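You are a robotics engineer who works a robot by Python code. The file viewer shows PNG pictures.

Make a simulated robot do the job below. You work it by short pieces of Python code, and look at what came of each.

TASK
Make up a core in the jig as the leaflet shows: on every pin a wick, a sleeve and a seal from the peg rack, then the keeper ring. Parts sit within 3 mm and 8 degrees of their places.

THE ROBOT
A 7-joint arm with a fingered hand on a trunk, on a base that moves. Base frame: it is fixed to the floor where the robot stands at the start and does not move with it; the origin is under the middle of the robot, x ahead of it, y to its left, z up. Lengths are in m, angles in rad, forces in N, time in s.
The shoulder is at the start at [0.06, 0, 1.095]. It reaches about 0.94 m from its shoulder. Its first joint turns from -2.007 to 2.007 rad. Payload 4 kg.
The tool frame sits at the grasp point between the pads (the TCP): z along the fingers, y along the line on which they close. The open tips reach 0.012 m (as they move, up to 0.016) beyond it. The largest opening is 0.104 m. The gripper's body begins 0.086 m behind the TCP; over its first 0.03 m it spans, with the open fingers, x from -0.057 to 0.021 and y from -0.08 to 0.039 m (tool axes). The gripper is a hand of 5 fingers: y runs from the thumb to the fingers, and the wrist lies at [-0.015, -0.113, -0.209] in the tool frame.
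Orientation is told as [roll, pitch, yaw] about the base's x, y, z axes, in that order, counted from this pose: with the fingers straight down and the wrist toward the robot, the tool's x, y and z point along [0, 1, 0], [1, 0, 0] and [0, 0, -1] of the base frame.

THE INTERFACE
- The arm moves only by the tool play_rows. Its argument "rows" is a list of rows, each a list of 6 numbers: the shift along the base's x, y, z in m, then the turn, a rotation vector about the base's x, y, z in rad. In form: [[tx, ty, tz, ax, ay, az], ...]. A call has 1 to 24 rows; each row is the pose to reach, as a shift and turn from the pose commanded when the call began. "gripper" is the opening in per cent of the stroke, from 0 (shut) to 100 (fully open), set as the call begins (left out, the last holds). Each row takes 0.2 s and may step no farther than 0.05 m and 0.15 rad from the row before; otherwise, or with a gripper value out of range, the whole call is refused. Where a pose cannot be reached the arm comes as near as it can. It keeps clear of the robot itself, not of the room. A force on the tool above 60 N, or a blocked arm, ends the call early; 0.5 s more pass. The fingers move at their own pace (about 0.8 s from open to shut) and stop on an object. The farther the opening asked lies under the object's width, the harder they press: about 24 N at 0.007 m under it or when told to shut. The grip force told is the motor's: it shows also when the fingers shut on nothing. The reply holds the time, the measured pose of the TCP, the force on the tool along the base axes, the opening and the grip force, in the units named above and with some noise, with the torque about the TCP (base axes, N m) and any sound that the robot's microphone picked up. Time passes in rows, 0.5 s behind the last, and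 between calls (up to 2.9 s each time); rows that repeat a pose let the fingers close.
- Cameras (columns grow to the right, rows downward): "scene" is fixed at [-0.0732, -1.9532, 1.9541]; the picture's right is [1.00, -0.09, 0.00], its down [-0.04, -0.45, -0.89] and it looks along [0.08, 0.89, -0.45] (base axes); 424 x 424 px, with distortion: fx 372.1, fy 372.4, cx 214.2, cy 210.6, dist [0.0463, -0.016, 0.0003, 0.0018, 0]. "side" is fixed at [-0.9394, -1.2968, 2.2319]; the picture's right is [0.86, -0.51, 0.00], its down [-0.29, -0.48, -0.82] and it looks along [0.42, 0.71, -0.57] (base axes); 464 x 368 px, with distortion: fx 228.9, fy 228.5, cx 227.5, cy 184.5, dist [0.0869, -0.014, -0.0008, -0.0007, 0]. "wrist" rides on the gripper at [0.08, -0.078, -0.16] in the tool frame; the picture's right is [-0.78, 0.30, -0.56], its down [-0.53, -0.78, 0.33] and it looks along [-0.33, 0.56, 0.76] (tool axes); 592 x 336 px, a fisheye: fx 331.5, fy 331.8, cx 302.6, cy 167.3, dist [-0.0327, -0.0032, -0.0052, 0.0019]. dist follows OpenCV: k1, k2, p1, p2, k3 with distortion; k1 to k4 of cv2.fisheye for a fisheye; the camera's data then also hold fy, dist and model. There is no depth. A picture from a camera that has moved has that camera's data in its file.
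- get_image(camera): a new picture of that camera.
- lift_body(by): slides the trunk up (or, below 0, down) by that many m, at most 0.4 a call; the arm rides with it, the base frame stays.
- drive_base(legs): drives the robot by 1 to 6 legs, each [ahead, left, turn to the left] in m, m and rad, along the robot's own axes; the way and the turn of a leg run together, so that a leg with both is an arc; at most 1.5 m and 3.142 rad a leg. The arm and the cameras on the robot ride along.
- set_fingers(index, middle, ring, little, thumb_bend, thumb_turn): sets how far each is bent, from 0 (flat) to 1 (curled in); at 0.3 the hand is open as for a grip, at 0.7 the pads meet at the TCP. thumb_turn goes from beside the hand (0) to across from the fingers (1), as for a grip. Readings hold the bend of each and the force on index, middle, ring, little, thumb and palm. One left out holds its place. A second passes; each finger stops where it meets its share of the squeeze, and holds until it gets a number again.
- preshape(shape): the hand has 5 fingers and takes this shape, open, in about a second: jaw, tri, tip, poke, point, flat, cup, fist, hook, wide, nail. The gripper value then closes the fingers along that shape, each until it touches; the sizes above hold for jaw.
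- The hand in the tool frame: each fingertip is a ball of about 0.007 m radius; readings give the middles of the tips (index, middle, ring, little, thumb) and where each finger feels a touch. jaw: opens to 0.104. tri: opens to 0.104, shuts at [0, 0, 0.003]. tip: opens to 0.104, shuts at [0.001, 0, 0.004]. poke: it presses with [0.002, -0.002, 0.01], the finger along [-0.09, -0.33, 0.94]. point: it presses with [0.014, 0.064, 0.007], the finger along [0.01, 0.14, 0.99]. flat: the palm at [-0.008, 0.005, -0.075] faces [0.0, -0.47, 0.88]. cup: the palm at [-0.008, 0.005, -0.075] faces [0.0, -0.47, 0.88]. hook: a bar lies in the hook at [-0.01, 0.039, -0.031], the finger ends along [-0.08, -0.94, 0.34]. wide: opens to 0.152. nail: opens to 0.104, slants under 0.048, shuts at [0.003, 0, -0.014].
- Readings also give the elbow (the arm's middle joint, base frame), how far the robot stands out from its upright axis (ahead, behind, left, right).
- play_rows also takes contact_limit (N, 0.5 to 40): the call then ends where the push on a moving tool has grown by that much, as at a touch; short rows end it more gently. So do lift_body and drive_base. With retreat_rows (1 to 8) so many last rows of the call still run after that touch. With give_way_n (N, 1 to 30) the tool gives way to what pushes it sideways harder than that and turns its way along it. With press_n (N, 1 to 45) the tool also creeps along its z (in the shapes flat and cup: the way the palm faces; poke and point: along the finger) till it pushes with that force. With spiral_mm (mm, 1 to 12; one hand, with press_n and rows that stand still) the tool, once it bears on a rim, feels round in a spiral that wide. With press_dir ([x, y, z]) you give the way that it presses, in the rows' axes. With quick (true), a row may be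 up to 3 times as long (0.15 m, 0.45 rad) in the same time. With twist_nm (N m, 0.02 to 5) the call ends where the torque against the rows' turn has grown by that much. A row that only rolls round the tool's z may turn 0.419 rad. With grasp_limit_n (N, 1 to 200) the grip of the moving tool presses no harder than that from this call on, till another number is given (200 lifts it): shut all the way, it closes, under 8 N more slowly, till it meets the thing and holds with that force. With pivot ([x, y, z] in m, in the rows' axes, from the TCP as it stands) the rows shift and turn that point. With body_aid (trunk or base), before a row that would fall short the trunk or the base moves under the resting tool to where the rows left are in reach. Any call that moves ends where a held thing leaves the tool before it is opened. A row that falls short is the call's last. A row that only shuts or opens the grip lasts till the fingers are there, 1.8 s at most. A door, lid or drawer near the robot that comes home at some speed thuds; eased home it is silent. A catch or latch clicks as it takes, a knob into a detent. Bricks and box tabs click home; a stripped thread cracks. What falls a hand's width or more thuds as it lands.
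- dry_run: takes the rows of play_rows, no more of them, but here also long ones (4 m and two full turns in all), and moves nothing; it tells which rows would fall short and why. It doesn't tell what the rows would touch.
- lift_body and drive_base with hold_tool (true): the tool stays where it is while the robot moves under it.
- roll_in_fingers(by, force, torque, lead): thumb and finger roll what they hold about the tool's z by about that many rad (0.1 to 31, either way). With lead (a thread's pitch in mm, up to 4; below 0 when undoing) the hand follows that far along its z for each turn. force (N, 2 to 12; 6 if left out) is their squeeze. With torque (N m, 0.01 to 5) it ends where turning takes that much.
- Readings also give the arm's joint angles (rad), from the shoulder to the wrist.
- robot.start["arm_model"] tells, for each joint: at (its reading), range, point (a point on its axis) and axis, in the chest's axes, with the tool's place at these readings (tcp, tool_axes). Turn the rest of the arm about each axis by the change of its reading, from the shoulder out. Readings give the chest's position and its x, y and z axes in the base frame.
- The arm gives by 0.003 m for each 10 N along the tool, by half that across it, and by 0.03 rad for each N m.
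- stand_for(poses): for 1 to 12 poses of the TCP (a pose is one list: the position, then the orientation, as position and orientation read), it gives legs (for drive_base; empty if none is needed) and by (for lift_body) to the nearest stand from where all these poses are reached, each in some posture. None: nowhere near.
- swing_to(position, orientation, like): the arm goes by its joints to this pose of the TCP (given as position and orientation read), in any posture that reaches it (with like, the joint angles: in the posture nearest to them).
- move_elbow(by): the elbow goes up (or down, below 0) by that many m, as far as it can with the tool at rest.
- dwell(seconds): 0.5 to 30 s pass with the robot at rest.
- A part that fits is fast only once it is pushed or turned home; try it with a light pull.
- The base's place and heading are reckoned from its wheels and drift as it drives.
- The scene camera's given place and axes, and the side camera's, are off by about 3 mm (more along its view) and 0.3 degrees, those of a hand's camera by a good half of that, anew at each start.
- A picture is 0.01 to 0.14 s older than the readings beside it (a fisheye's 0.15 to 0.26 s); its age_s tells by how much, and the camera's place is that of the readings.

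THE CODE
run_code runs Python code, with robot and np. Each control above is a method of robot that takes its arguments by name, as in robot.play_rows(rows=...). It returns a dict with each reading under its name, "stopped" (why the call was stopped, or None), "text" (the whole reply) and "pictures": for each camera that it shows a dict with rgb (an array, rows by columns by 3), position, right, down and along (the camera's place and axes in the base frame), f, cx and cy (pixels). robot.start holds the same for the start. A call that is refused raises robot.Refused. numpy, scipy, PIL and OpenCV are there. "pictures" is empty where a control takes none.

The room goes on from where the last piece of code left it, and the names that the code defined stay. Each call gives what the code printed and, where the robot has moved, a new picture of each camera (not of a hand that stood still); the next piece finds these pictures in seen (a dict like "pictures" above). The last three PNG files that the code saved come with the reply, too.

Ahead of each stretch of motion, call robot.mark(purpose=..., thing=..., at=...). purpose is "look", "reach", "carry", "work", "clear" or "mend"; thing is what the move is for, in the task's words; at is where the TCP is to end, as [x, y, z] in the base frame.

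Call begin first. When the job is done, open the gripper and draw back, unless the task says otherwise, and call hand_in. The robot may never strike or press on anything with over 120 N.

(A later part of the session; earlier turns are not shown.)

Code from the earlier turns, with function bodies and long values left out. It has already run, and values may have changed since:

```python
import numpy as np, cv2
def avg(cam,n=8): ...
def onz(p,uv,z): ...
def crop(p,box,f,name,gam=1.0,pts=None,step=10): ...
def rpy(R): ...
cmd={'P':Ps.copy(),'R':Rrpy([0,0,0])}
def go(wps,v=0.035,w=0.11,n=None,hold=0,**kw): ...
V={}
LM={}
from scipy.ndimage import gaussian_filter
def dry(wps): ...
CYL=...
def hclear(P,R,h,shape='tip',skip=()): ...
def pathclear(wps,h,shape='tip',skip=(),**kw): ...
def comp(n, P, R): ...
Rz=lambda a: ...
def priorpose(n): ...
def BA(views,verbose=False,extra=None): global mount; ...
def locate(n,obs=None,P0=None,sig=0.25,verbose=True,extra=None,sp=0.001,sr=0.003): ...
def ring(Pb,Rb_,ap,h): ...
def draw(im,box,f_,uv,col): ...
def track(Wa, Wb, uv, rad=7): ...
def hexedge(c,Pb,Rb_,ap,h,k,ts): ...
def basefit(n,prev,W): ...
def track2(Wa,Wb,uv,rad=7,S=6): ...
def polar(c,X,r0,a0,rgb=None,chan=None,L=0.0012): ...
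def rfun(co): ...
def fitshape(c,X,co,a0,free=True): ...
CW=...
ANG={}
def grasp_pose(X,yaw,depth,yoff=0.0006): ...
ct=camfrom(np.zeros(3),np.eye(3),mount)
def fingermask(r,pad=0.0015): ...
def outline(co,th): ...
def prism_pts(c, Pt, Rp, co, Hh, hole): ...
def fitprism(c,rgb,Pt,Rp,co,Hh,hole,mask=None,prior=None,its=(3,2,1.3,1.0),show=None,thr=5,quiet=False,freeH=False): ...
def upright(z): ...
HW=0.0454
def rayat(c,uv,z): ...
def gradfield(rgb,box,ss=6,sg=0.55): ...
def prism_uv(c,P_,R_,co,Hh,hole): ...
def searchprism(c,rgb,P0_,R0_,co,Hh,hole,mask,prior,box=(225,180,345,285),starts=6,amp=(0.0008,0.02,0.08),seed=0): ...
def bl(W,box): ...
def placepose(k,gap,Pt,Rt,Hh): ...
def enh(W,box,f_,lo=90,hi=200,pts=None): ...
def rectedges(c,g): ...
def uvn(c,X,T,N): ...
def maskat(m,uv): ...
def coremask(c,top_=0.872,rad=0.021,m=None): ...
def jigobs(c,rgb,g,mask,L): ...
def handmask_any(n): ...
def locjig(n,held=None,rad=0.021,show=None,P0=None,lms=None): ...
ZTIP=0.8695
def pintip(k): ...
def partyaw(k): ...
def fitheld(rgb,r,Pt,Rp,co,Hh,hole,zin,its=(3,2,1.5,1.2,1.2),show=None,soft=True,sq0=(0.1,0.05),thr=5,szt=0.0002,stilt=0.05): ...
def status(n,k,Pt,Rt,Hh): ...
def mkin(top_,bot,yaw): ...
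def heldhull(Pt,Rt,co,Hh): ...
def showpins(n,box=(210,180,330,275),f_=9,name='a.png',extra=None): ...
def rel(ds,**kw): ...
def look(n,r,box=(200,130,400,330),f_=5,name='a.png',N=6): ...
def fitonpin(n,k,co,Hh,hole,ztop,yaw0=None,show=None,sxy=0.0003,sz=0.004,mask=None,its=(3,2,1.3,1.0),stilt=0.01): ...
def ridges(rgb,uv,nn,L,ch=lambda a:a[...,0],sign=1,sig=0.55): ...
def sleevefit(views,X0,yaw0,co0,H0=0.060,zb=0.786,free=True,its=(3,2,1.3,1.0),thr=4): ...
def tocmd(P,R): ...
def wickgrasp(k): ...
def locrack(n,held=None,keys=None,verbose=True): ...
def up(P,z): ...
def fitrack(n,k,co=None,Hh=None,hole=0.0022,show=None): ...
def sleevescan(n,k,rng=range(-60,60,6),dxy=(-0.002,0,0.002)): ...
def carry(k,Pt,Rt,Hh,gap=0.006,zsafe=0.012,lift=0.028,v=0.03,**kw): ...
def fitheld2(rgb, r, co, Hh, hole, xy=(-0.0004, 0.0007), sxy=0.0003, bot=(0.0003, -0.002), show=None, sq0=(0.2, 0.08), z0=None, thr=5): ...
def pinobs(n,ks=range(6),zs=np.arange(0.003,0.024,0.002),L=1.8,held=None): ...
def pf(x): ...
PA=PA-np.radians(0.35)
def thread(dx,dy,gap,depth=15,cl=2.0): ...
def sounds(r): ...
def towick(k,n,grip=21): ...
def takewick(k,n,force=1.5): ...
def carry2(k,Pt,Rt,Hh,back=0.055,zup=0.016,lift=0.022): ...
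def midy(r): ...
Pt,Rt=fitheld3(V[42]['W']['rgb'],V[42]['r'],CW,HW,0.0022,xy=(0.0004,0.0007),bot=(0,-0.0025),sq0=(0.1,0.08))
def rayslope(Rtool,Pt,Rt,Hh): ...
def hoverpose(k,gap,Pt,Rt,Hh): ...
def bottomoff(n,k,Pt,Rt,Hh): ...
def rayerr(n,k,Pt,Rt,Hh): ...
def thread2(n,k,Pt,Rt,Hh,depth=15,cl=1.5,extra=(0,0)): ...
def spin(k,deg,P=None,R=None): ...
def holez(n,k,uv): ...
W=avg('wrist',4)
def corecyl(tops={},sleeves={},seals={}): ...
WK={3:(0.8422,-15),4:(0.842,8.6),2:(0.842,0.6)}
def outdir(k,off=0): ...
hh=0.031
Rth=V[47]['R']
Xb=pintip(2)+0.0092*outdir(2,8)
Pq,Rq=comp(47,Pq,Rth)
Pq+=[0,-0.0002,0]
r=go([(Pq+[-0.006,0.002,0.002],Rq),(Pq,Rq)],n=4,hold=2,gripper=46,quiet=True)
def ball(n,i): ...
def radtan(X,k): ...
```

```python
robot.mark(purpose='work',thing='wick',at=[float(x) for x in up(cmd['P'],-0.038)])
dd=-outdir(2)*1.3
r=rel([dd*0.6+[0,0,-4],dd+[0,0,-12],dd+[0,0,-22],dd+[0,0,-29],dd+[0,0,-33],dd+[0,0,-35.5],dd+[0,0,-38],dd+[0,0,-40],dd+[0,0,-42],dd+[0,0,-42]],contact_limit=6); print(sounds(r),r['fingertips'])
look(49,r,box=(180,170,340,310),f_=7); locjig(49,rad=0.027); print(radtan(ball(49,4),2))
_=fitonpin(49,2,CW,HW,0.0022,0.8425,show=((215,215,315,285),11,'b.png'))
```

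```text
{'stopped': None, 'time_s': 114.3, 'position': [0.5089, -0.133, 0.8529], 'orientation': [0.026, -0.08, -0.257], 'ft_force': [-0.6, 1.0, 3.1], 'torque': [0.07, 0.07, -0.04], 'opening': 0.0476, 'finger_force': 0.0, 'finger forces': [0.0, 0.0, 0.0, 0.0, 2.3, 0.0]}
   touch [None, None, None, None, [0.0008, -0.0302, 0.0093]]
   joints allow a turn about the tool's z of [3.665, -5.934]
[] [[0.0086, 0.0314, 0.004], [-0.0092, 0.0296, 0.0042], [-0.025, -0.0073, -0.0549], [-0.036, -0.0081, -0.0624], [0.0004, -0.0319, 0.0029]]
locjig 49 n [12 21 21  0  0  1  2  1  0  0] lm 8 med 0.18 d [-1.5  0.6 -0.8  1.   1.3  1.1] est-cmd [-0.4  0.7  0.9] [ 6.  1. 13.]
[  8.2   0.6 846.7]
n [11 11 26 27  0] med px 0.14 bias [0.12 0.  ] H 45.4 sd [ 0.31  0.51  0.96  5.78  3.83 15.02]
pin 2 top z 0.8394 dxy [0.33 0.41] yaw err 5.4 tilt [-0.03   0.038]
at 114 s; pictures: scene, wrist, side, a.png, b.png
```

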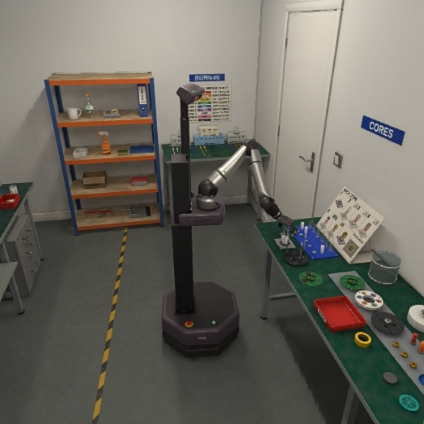

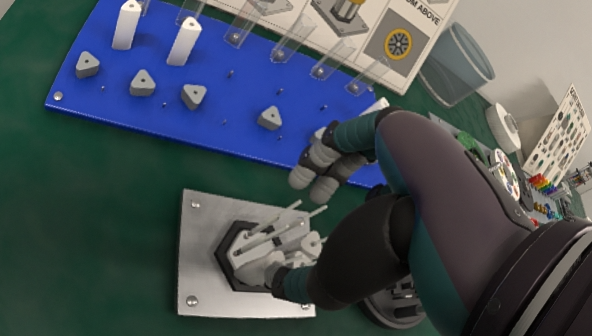

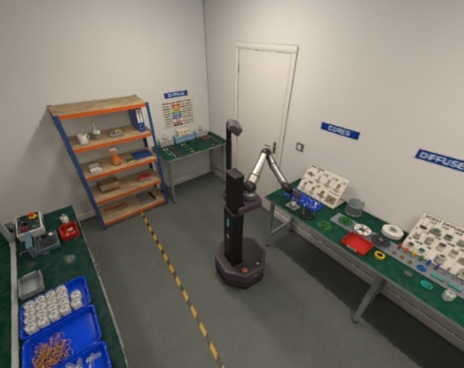

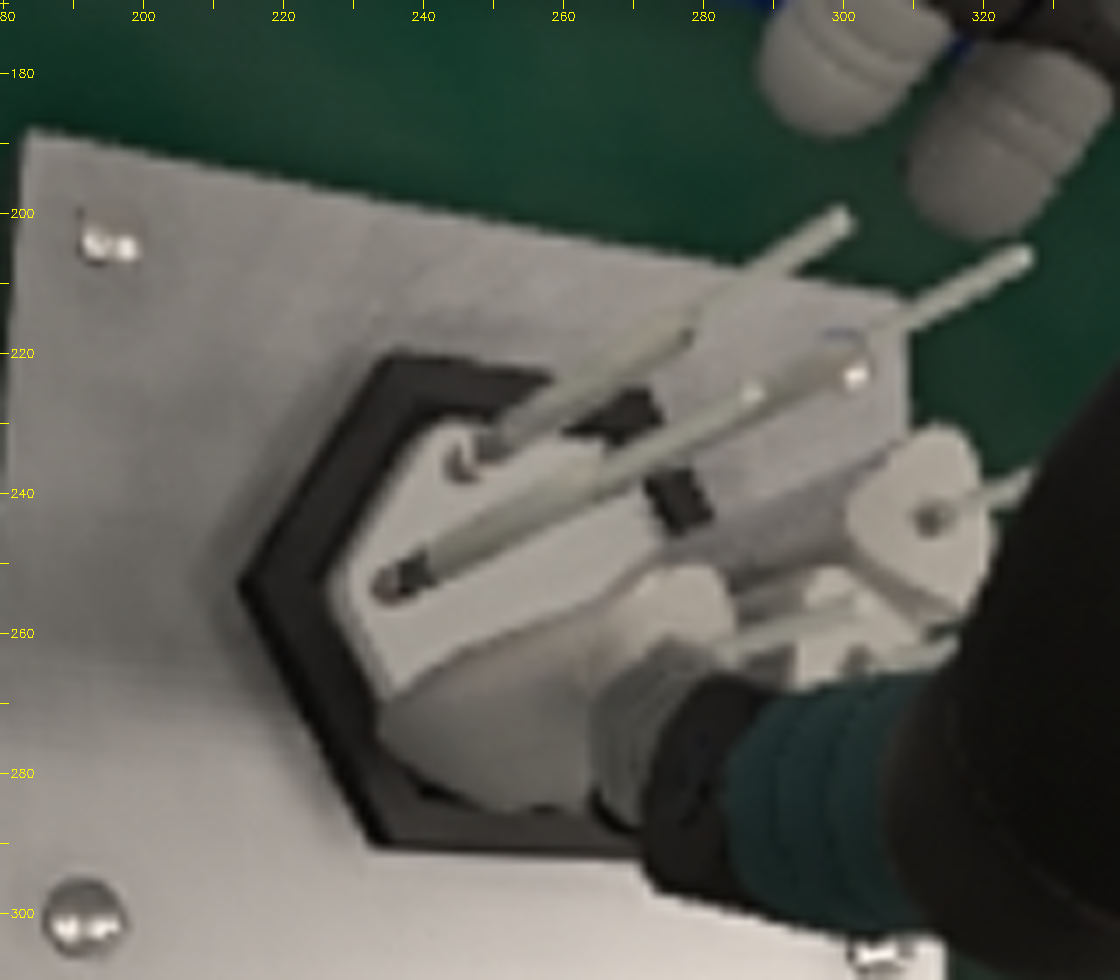

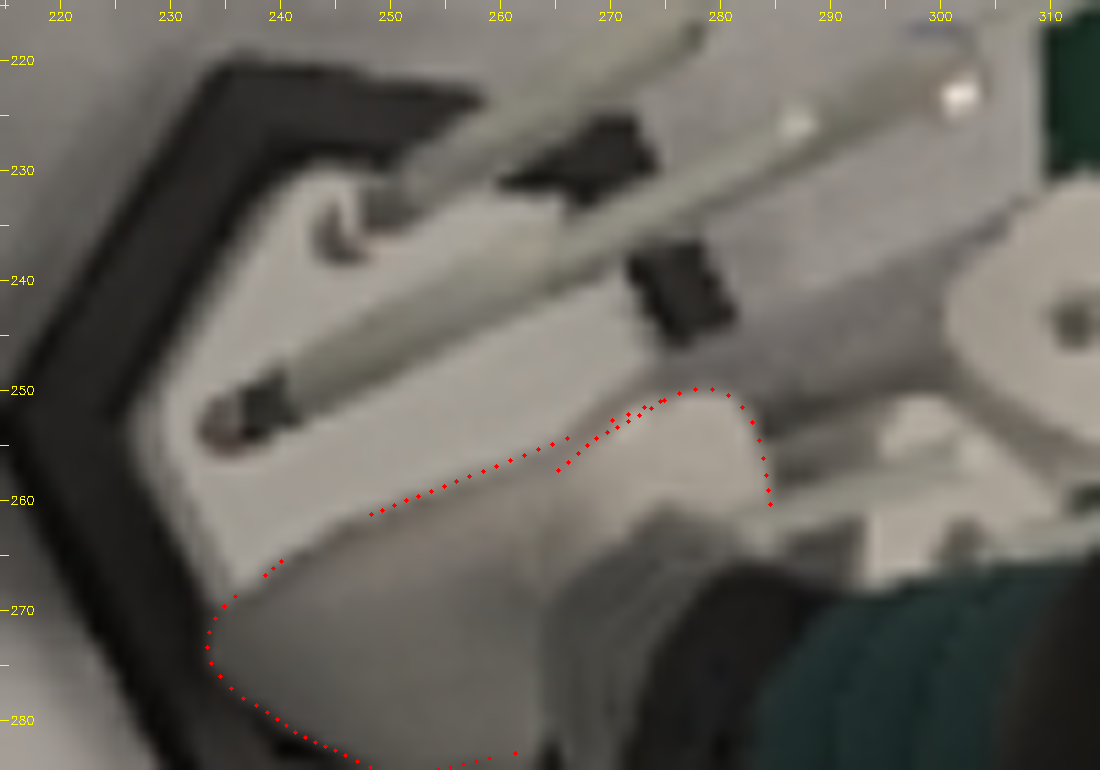

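```python
r=rel([(0,0,-1),(0,0,-2),(0,0,-3),(0,0,-3),(0,0,-3),(0,0,-3)],contact_limit=5.5); print(sounds(r),r['fingertips'])
look(50,r,box=(180,170,340,310),f_=7); locjig(50,rad=0.027); print(radtan(ball(50,4),2))
_=fitonpin(50,2,CW,HW,0.0022,0.841,show=((215,215,315,295),11,'b.png'))
```

```text
{'stopped': None, 'time_s': 115.7, 'position': [0.5075, -0.1337, 0.8498], 'orientation': [0.026, -0.08, -0.255], 'ft_force': [-1.8, -0.2, 2.4], 'torque': [0.0, 0.12, 0.03], 'opening': 0.0477, 'finger_force': 0.0, 'finger forces': [0.1, 0.1, 0.0, 0.0, 3.4, 0.0]}
   mean force [-0.92, -0.46, 2.85]
   touch [None, None, None, None, [0.0003, -0.0291, 0.0091]]
   joints allow a turn about the tool's z of [3.665, -5.934]
[] [[0.0086, 0.0314, 0.004], [-0.0092, 0.0296, 0.0042], [-0.025, -0.0073, -0.0549], [-0.036, -0.0081, -0.0624], [0.0004, -0.0319, 0.0029]]
locjig 50 n [12 21 21  0  0  1  3  1  0  0] lm 7 med 0.17 d [-0.6  0.2 -0.7 -0.9  0.2  0.1] est-cmd [-0.8  1.   1.2] [ 5.  1. 13.]
[  8.8   0.5 843.9]
n [ 9 14 25 27  0] med px 0.19 bias [0.03 0.  ] H 45.4 sd [ 0.19  0.29  0.57  4.57  3.15 11.81]
pin 2 top z 0.8376 dxy [0.35 0.07] yaw err 5.3 tilt [-0.034  0.049]
at 116 s; pictures: scene, wrist, side, a.png, b.png
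```

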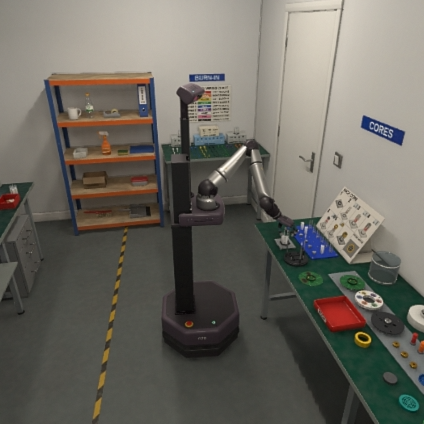

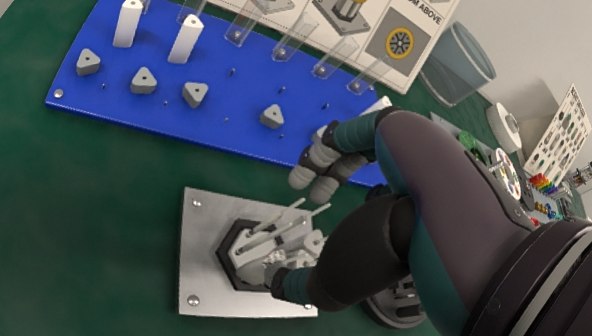

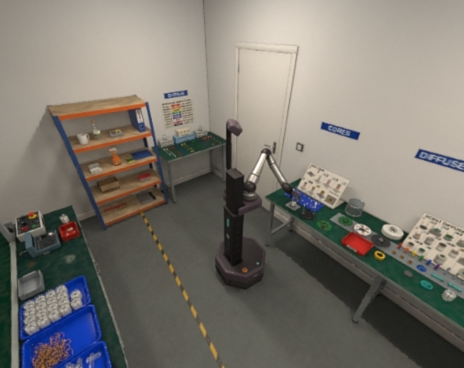

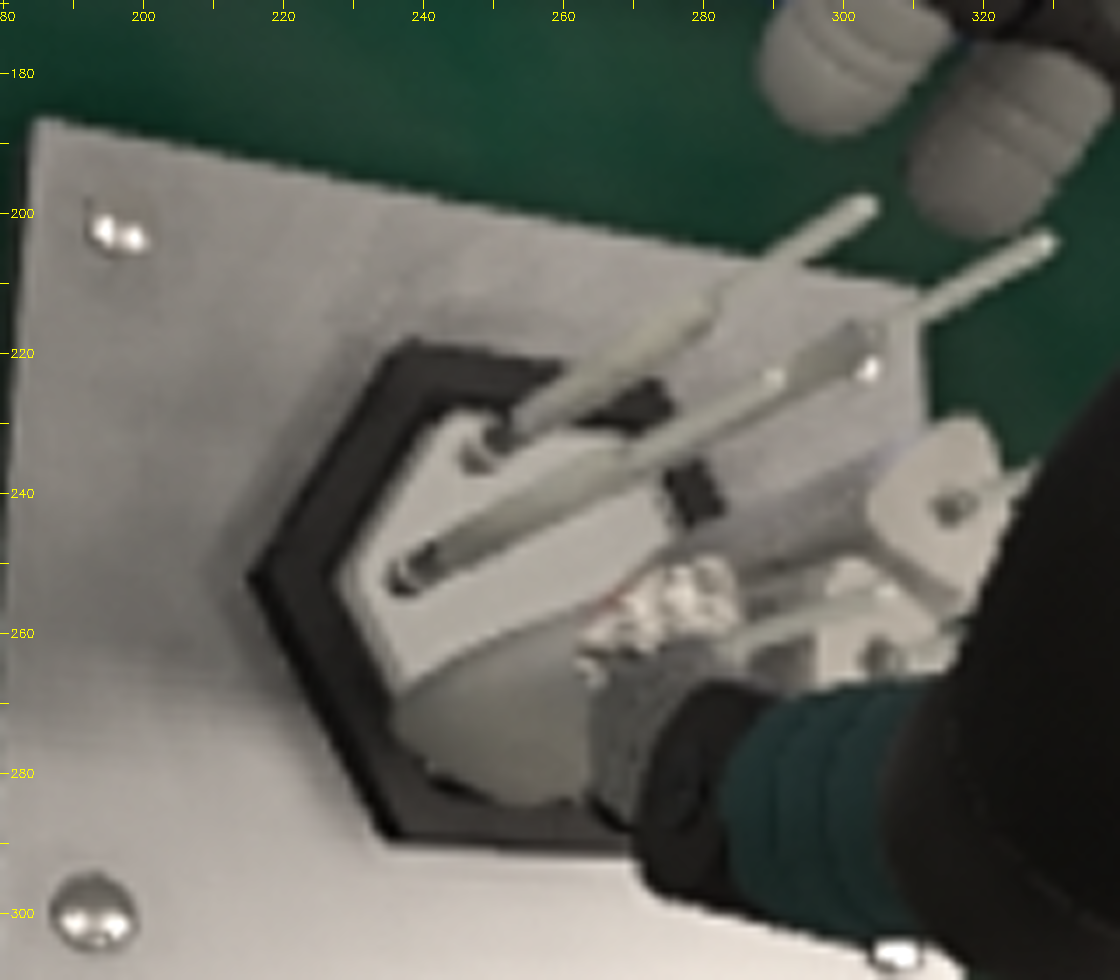

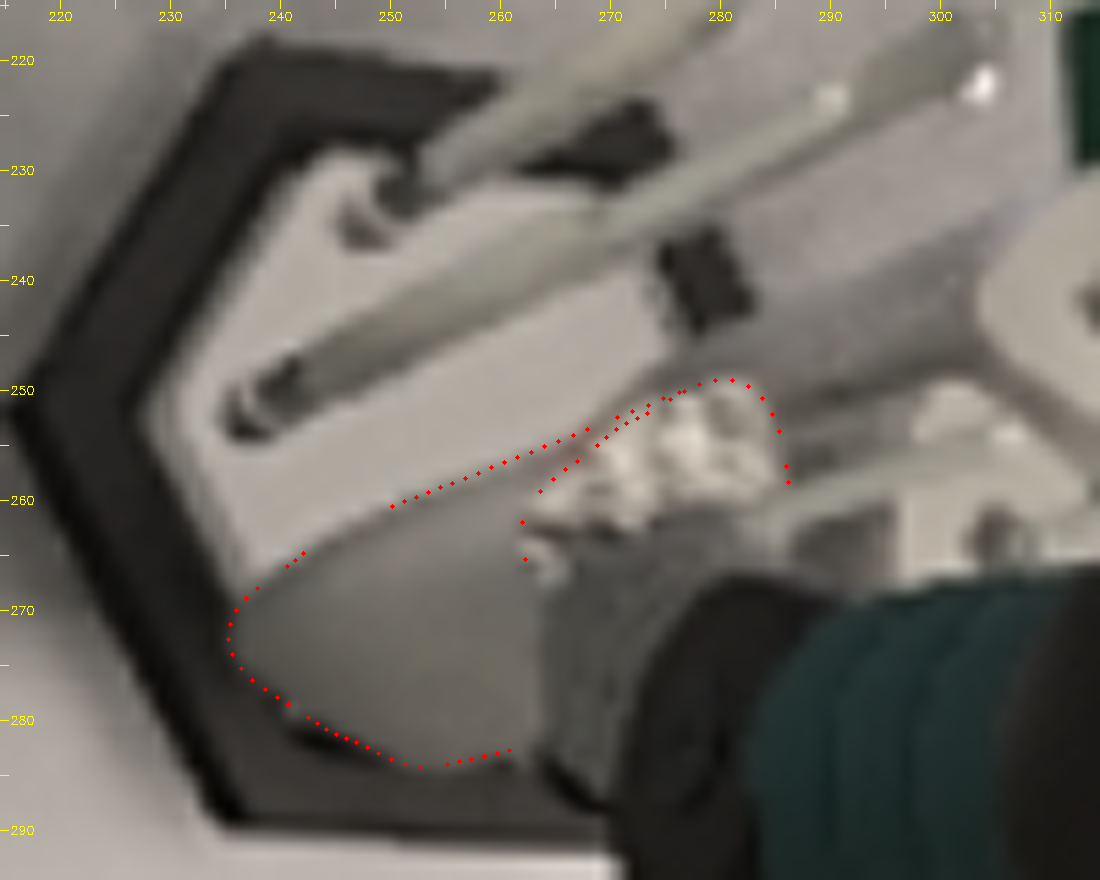

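```python
robot.mark(purpose='clear',thing='wick',at=[float(x) for x in up(cmd['P'],0.045)])
o_=outdir(2)*0.0015
r=go([(cmd['P']+o_*0.3+[0,0,0.008],None),(cmd['P']+o_+[0,0,0.046],None)],v=0.015,hold=2,quiet=True)
look(51,r,box=(180,170,340,310),f_=7); locjig(51,rad=0.027)
_=fitonpin(51,2,CW,HW,0.0022,0.8425,show=((205,230,305,300),11,'b.png'))
```

```text
locjig 51 n [12 21 21  0  0  1  1  1  0  0] lm 9 med 0.13 d [-1.5  0.1 -0.8 -1.   0.8 -1. ] est-cmd [-0.6  0.9 -2.1] [ 4. -2. 13.]
n [17 36 23 32 15] med px 0.14 bias [ 0.04 -0.01] H 45.4 sd [ 0.16  0.28  0.68  3.13  1.88 10.49]
pin 2 top z 0.8432 dxy [0.12 0.21] yaw err 2.2 tilt [-0.015  0.002]
at 117 s; pictures: scene, wrist, side, a.png, b.png
```

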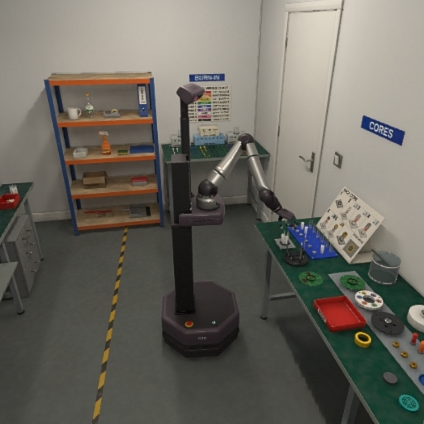

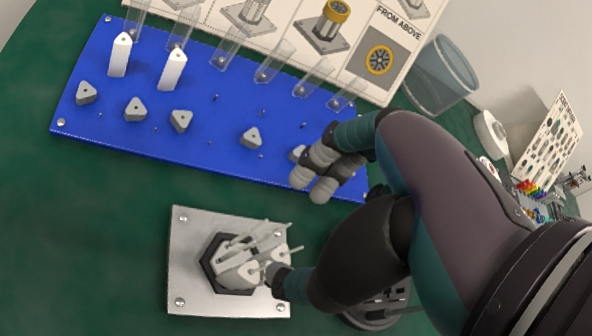

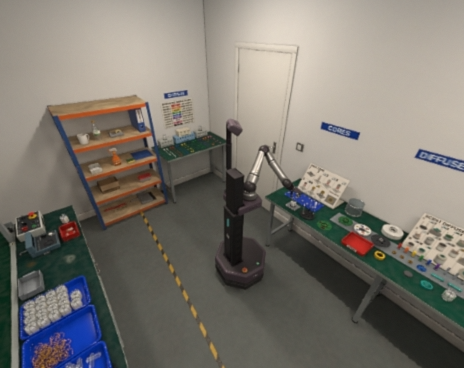

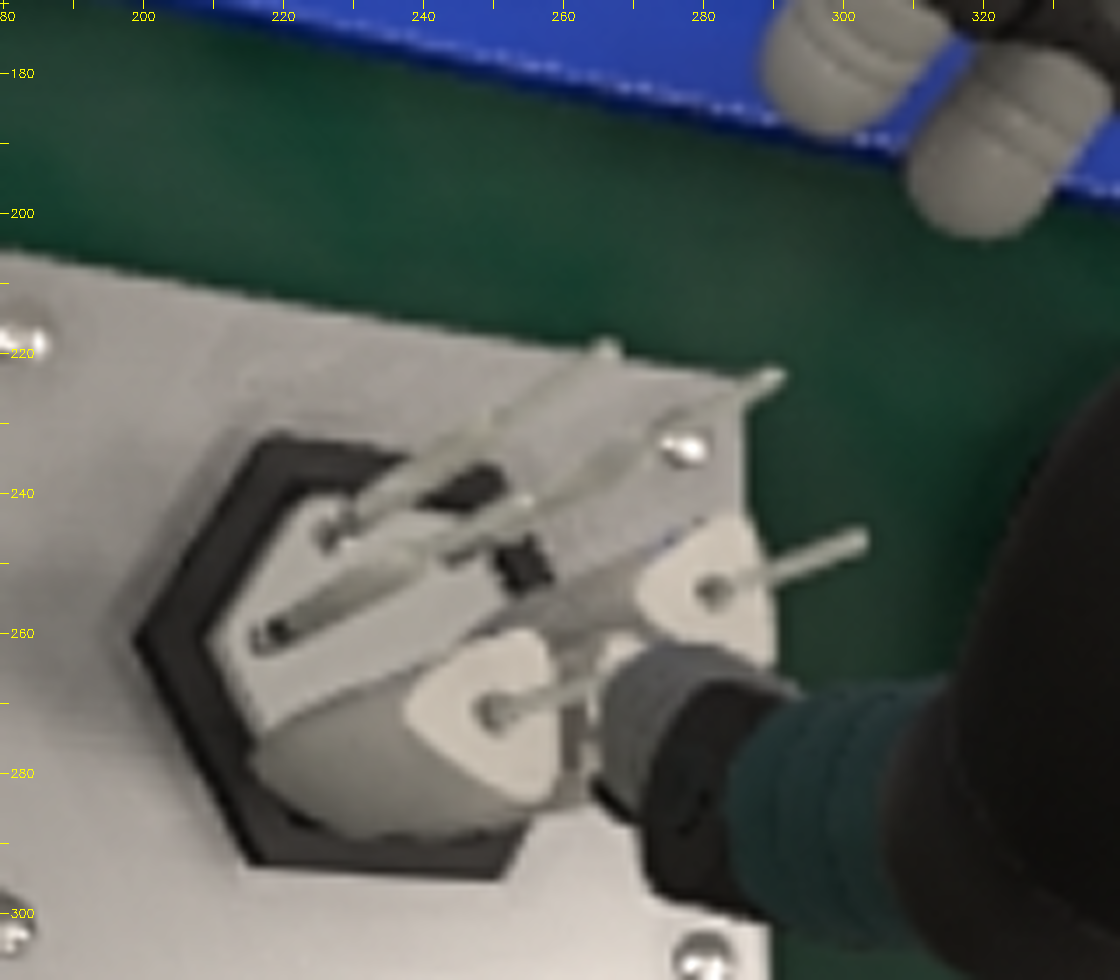

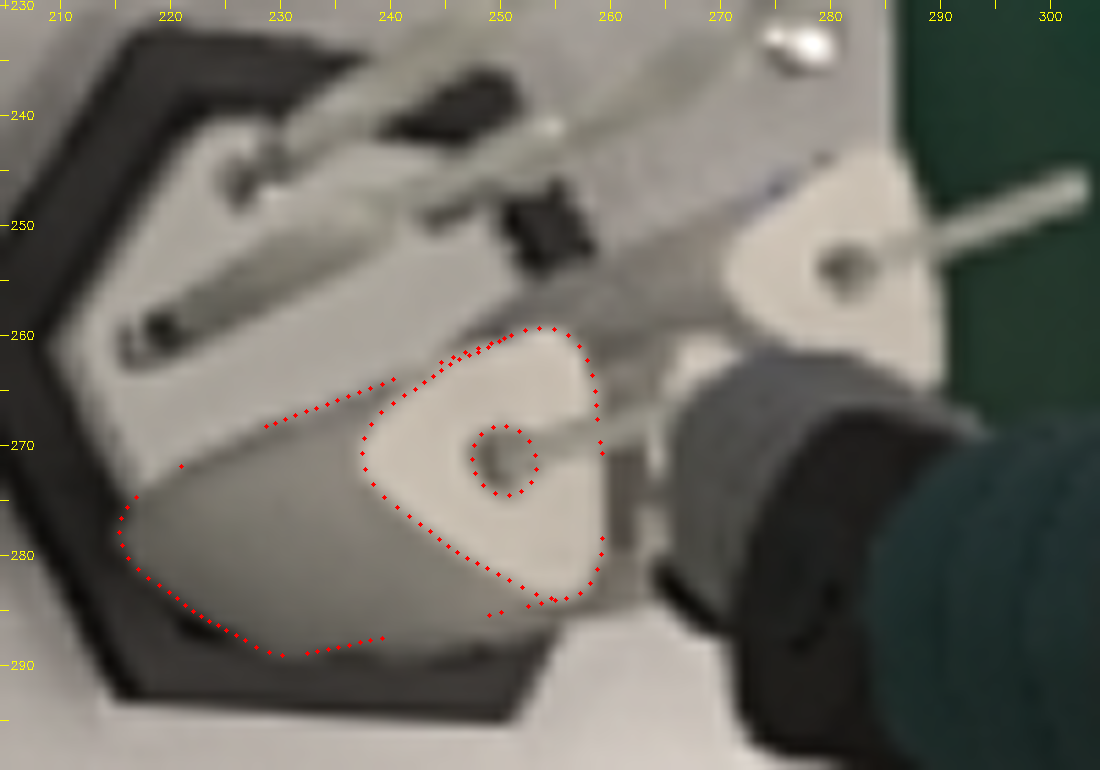

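```python
WK[2]=(0.8425,2.5); corecyl(WK); OFFR_RACK=np.array([-0.0005,-0.001,0.0008])
r=towick('w5',52)
```

```text
(8.4, 'post1', 'wrist', 41, 42)
every row is in reach
None 0.0232 []
loc 52 [-2.   1.1  0.6  0.6  0.8  0.4] {'s3': [-0.1, -0.0], 's4': [-0.0, 0.1], 's5': [0.0, 0.0], 'w5': [0.0, -0.0]} sd [0.17 0.15 0.31 2.71 2.9  1.5 ]
bad [] est-cmd [-1.1  0.3  1.3] [ 2. -3. 18.]
n [25 27 22 28 15] med px 0.14 bias [ 0.18 -0.14] H 45.4 sd [ 0.08  0.07  0.11  1.65  1.59 11.7 ]
w5 d [-0.13  0.1   0.03] ang 0.8 was 1.261771527783501
at 120 s; pictures: scene, wrist, side, b.png
```

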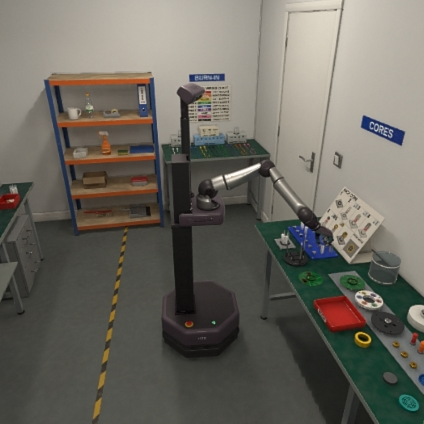

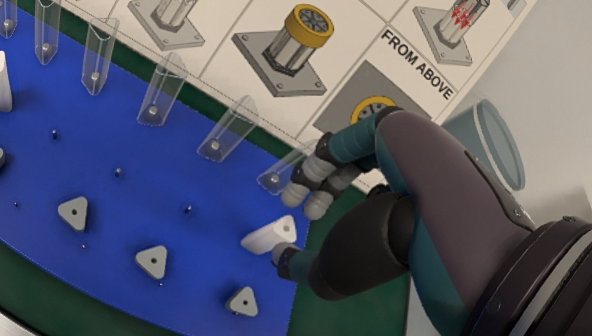

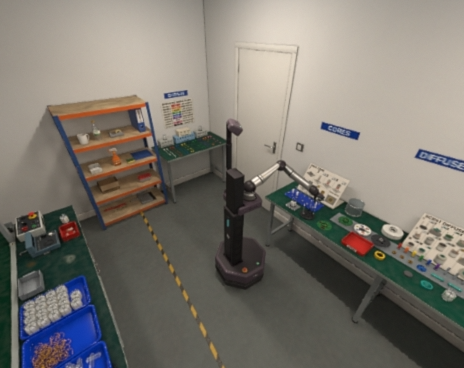

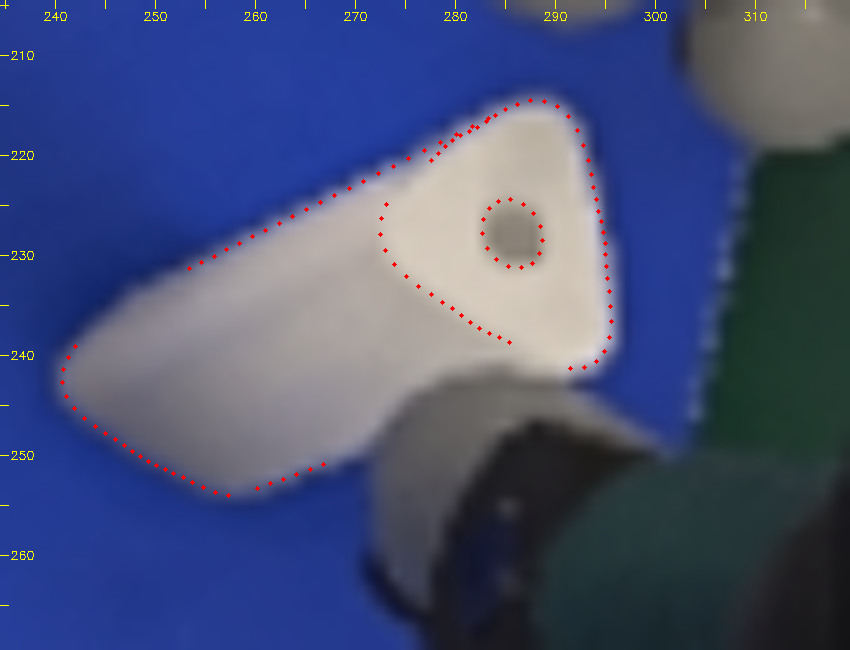

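```python
def grabcarry(k,n,pin,back=0.045,zup=0.012):
    global Pt,Rt,XY
    r=takewick(k,n); 
    if r['stopped']: return r
    look(n+1,r,name=None); locrack(n+1)
    Pt0=V[n+1]['R'].T@(LM[k]-V[n+1]['P']); Rt0_=V[n+1]['R'].T@Rz(np.radians(ANG[k])); print('expected in hand',np.round(Pt0*1e3,2),np.round((Pt0-HW*Rt0_[:,2])*1e3,2))
    Pt,Rt=fitheld(V[n+1]['W']['rgb'],r,Pt0,Rt0_,CW,HW,0.0022,Pt0[2],show='c.png',sq0=(0.04,0.04))
    XY=(Pt+Rt[:,2]*(0.0036-Pt[2])/Rt[2,2])[:2]; m0=midy(r); print('axis at the balls',XY*1e3)
    if not(0.005<r['opening']<0.012): return r
    wps,Pp=carry2(pin,Pt,Rt,HW,back=back,zup=zup); print(pathclear(wps,0.012,'tri'),wps[-1][0])
    if dry(wps):
        robot.mark(purpose='carry',thing='wick',at=[float(x) for x in up(Pp,-0.018)])
        r=go(wps,v=0.024,hold=2,quiet=True); print(r['stopped'],r['opening'],r['finger forces'],sounds(r),'mid',m0*1e3,midy(r)*1e3); look(n+2,r,name=None)
        locjig(n+2,held=heldhull(Pt,Rt,CW,HW),rad=0.027); XY=0.6*XY+0.4*np.array([0.0003,0.0003])+[0,0.6*(midy(r)-m0)]
        Pt,Rt=fitheld3(V[n+2]['W']['rgb'],r,CW,HW,0.0022,xy=XY,bot=(0,-0.0025),sq0=(0.08,0.06),show='b.png'); status(n+2,pin,Pt,Rt,HW)
    return r
r=grabcarry('w5',52,0,back=0.03,zup=0.010)
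```

```text
None
grip 0.0073 [1.2, 1.0, 0.0, 0.0, 1.8, 0.0] [[0.009, 0.0087, 0.004], [-0.0095, 0.0101, 0.0041], [-0.0252, -0.0063, -0.0572], [-0.036, -0.0083, -0.0635], [0.0001, -0.0123, 0.0031]] [[0.0044, 0.0069, 0.0038], [-0.0039, 0.007, 0.0032], None, None, [-0.0001, -0.0071, 0.0038]]
loc 53 [ 0.6 -1.1 -1.1 -0.4 -0.6  1.5] {'s3': [0.0, 0.0], 's4': [0.1, 0.0], 's5': [-0.1, -0.1]} sd [0.16 0.15 0.36 2.8  2.99 1.6 ]
bad [] est-cmd [ 0.8 -0.5 -1.4] [-0. -2. 21.]
expected in hand [ 0.99 -0.94 -5.7 ] [ 1.1  -3.78 39.62]
held n [ 1 16 23 14  7] med 0.13 top [ 1.93 -2.07 -5.72] bottom [ 0.57 -3.08 39.65] yaw 0.1 +- 1.0 sq [ 0.04  0.02 -0.35]
axis at the balls [ 1.6496 -2.2753]
(11.0, 'post1', 'wrist', 0, 39) [ 0.5406 -0.144   0.9222]
every row is in reach
None 0.0072 [1.1, 0.9, 0.1, 0.0, 1.3, 0.1] [] mid -1.4500000000000008 -1.4500000000000008
locjig 54 n [20 17  0  1  0  1  1  0  0  0] lm 10 med 0.15 d [ 0.4 -0.   0.7  0.6 -1.6  1. ] est-cmd [0.8 1.  0. ] [-1. -3. 17.]
held n [ 3 13 22 13 14] med 0.18 top [ 1.33 -0.32 -9.19] bottom [ 0.02 -4.27 36.02] uv [266.5 241.2] yaw -0.8 +- 1.1 sq [ 0.22  0.08 -0.05]
bottom-tip [ 24.27 -17.33  16.61] tilt [ 0.053 -0.02 ] yaw err -0.6
at 125 s; pictures: scene, wrist, side, c.png, b.png
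```

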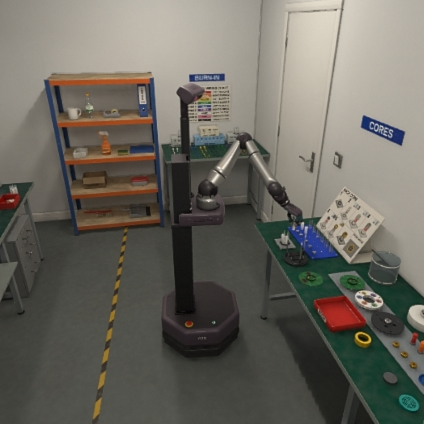

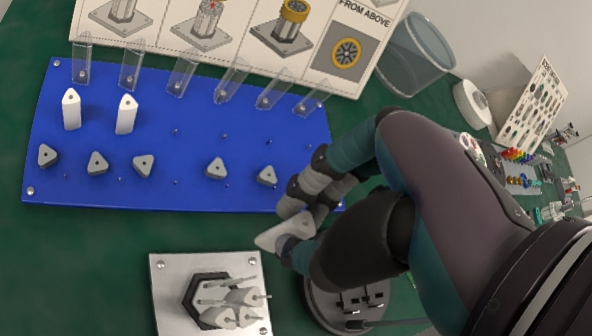

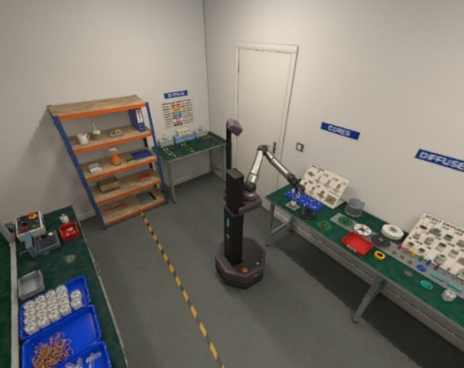

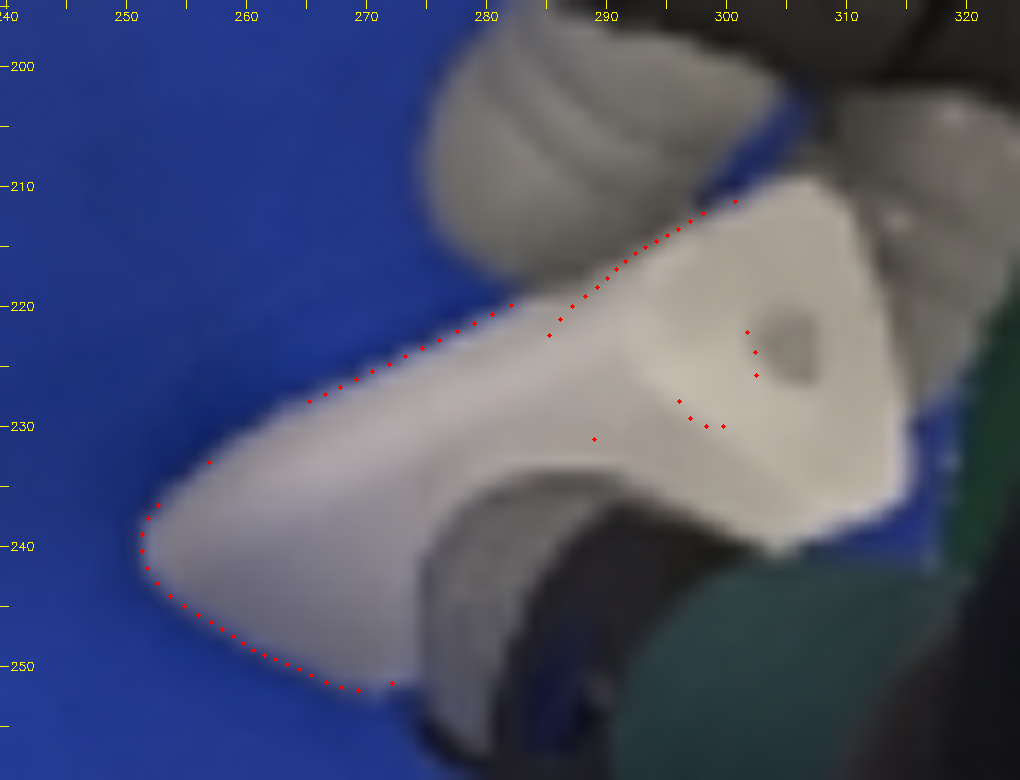

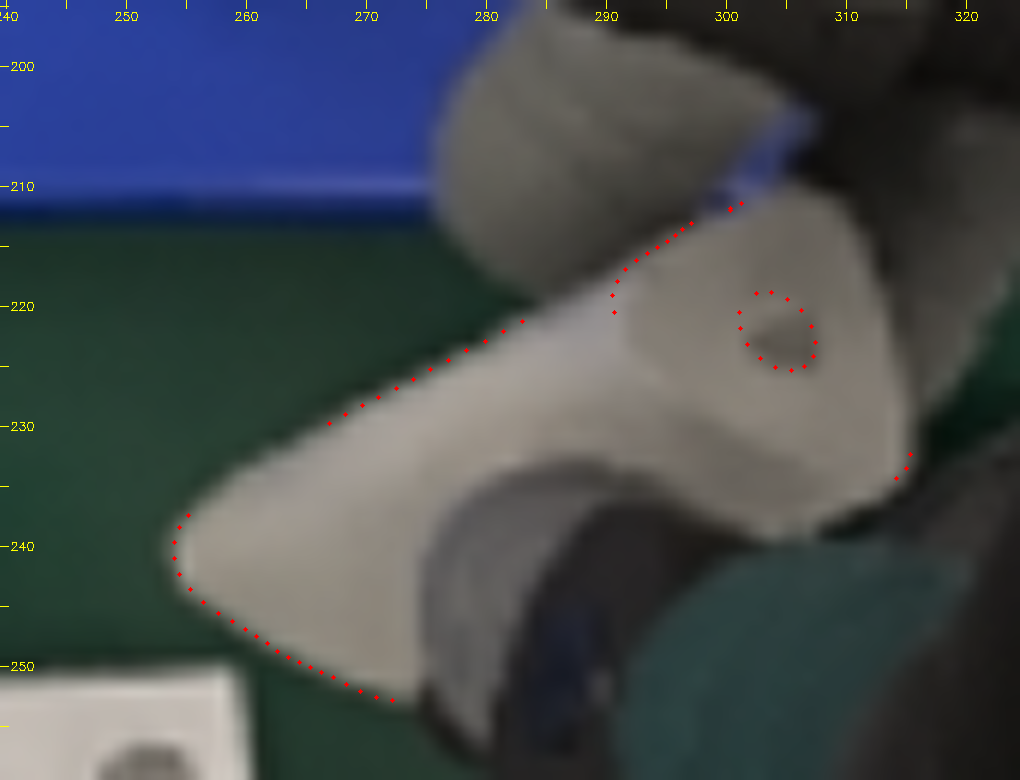

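```python
def tophole(rgb):
    g=rgb[...,0].astype(float); d=gaussian_filter(g,3.5)-gaussian_filter(g,1.5); sub=d[217:230,297:312]; i=np.unravel_index(sub.argmax(),sub.shape); return np.array([297+i[1],217+i[0]],float)
def fitz(n,z,bot=(0.0003,-0.003),show=None,sq0=(0.06,0.05)):
    uv=tophole(V[n]['W']['rgb']); X=np.ravel(onz(ct,uv,z)); P_,R_=mkin(X,[bot[0],bot[1],z+HW],0)
    return fitheld(V[n]['W']['rgb'],V[n]['r'],P_,R_,CW,HW,0.0022,z,its=(3.5,2.5,2,1.5,1.2),sq0=sq0,thr=3.5,show=show)
def atballs(P_,R_): return (P_+R_[:,2]*(0.0036-P_[2])/R_[2,2])[:2]
P1,R1=fitz(53,-0.0057); print(atballs(P1,R1))
Pt,Rt=fitheld3(V[54]['W']['rgb'],V[54]['r'],CW,HW,0.0022,xy=atballs(P1,R1),bot=(0,-0.0025),sq0=(0.08,0.06),show='b.png'); status(54,0,Pt,Rt,HW)
P2,R2=fitz(54,-0.0058,show='c.png')
for k_ in (2,3,4): fitonpin(54,k_,CW,HW,0.0022,0.8425,yaw0=partyaw(k_)+WK[k_][1])
```

```text
held n [ 3 29 26 13 15] med 0.14 top [-0.9   1.23 -5.8 ] bottom [ 1.08 -3.68 39.29] yaw 1.9 +- 0.9 sq [0.02 0.06 0.  ]
[-0.0005  0.0002]
held n [ 3 16 22 13 14] med 0.16 top [-0.32  1.19 -6.32] bottom [-0.97 -3.35 38.85] uv [266.2 241.3] yaw -0.5 +- 1.1 sq [ 0.17  0.08 -0.05]
bottom-tip [ 24.83 -18.57  13.78] tilt [ 0.059 -0.039] yaw err -0.3
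held n [ 3 34 22 13 13] med 0.17 top [-0.59  1.36 -5.87] bottom [-1.13 -3.21 39.3 ] yaw -1.1 +- 1.1 sq [0.1  0.08 0.04]
n [25 34 22 38 15] med px 0.13 bias [0.01 0.04] H 45.4 sd [ 0.06  0.45  1.28  3.07  1.94 10.76]
pin 2 top z 0.8444 dxy [0.13 0.54] yaw err 2.3 tilt [-0.02   0.005]
n [33 21  5 23 15] med px 0.14 bias [ 0.05 -0.06] H 45.4 sd [ 0.06  0.31  0.77  5.94  3.99 13.99]
pin 3 top z 0.8417 dxy [0.15 0.13] yaw err -9.6 tilt [-0.011 -0.022]
n [24 31 25 39 15] med px 0.14 bias [ 0.03 -0.03] H 45.4 sd [ 0.05  0.36  0.82  3.75  2.88 11.83]
pin 4 top z 0.8419 dxy [-0.27  0.22] yaw err 9.3 tilt [ 0.001 -0.026]
at 125 s; pictures: b.png, c.png
```

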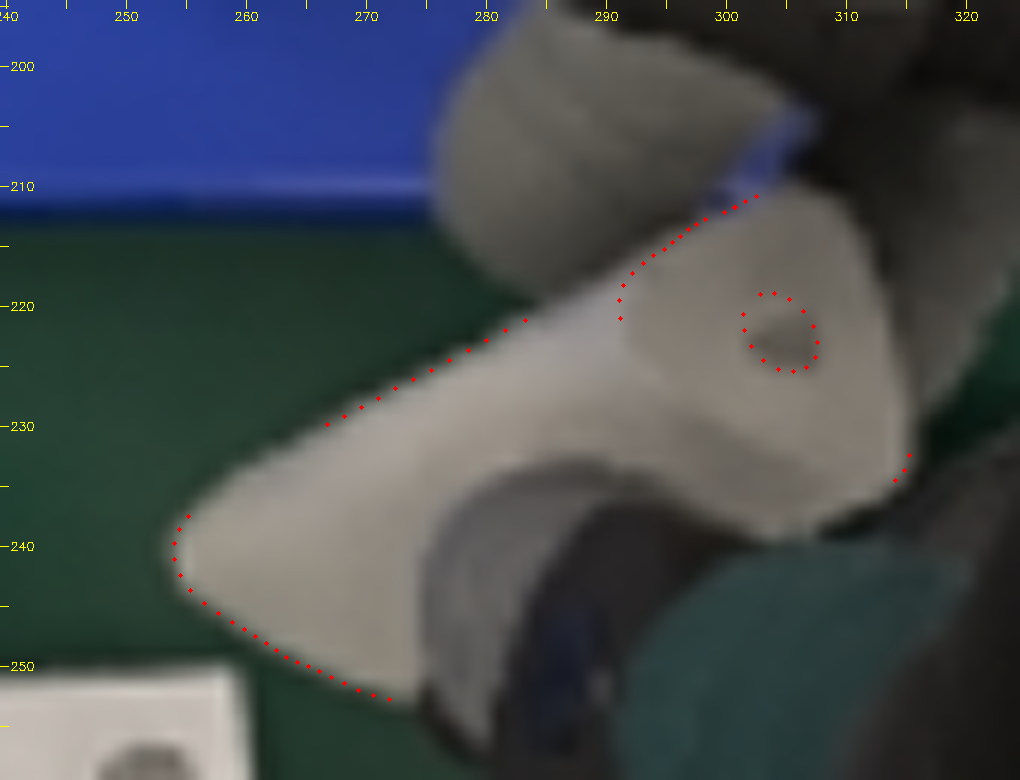

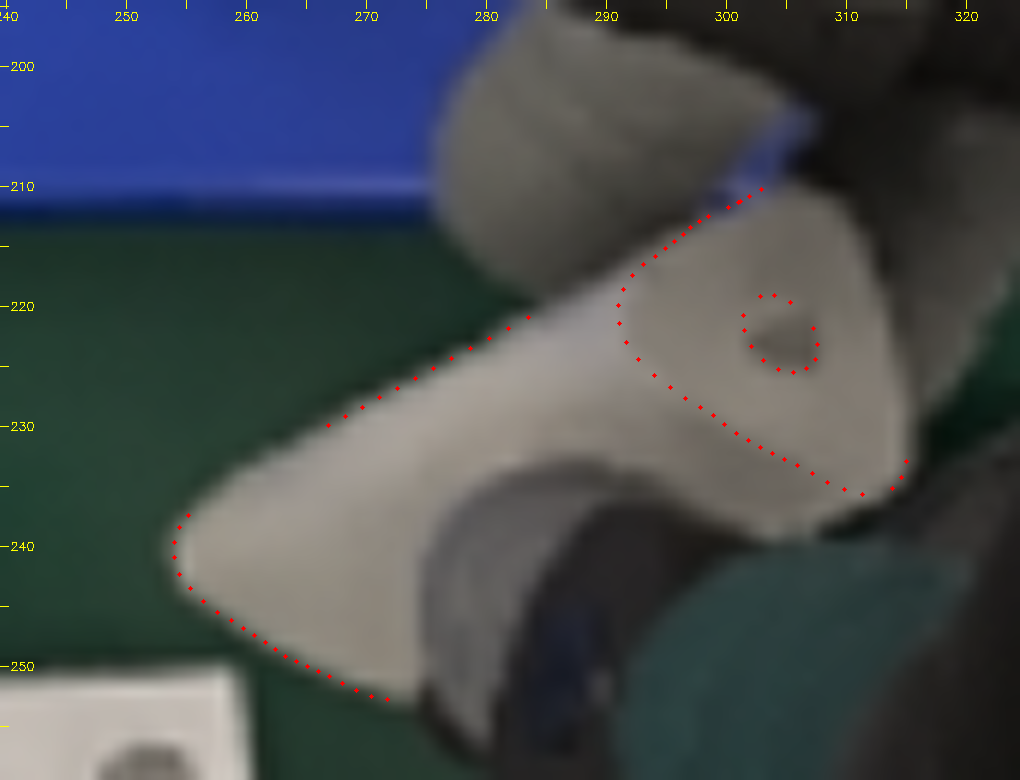

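```python
Pt,Rt=mkin([-0.00045,0.0013,-0.0061],[-0.00105,-0.0033,0.0391],-0.7)
def hover(nprev,n,k,Pt,Rt,Hh,gap=0.0035,off=(0.0002,-0.0008,-0.0004),co=None,rad=0.027):
    Pp,Rp=hoverpose(k,gap,Pt,Rt,Hh); P1,_=hoverpose(k,gap+0.007,Pt,Rt,Hh); Rp=comp(nprev,Pp,Rp)[1]
    r=go([(P1+off,Rp),(Pp+off,Rp)],v=0.012,hold=2,quiet=True); look(n,r,name=None)
    locjig(n,held=heldhull(Pt,Rt,CW if co is None else co,Hh),rad=rad); status(n,k,Pt,Rt,Hh); return r,rayerr(n,k,Pt,Rt,Hh)
r,(b,sl,e)=hover(54,55,0,Pt,Rt,HW)
P2,R2=fitz(55,-0.0061,bot=(-0.001,-0.0033),show='c.png')
showpins(55,box=(200,200,320,290),f_=9)
```

```text
locjig 55 n [15 21 21  4  0  1  2  0  0  0] lm 10 med 0.13 d [-1.3  0.6  1.2 -1.6  1.  -0.2] est-cmd [-1.2  3.  -0.1] [ 4. -0. 15.]
bottom-tip [-2.2   4.42  2.97] tilt [ 0.003 -0.005] yaw err -0.1
gap 2.97 miss along the ray [-1.32  2.75]
held n [ 3 28 23 13 15] med 0.14 top [-0.46  1.12 -6.16] bottom [-1.07 -3.22 39.03] yaw 0.7 +- 1.2 sq [0.12 0.08 0.12]
at 126 s; pictures: scene, wrist, side, c.png, a.png
```

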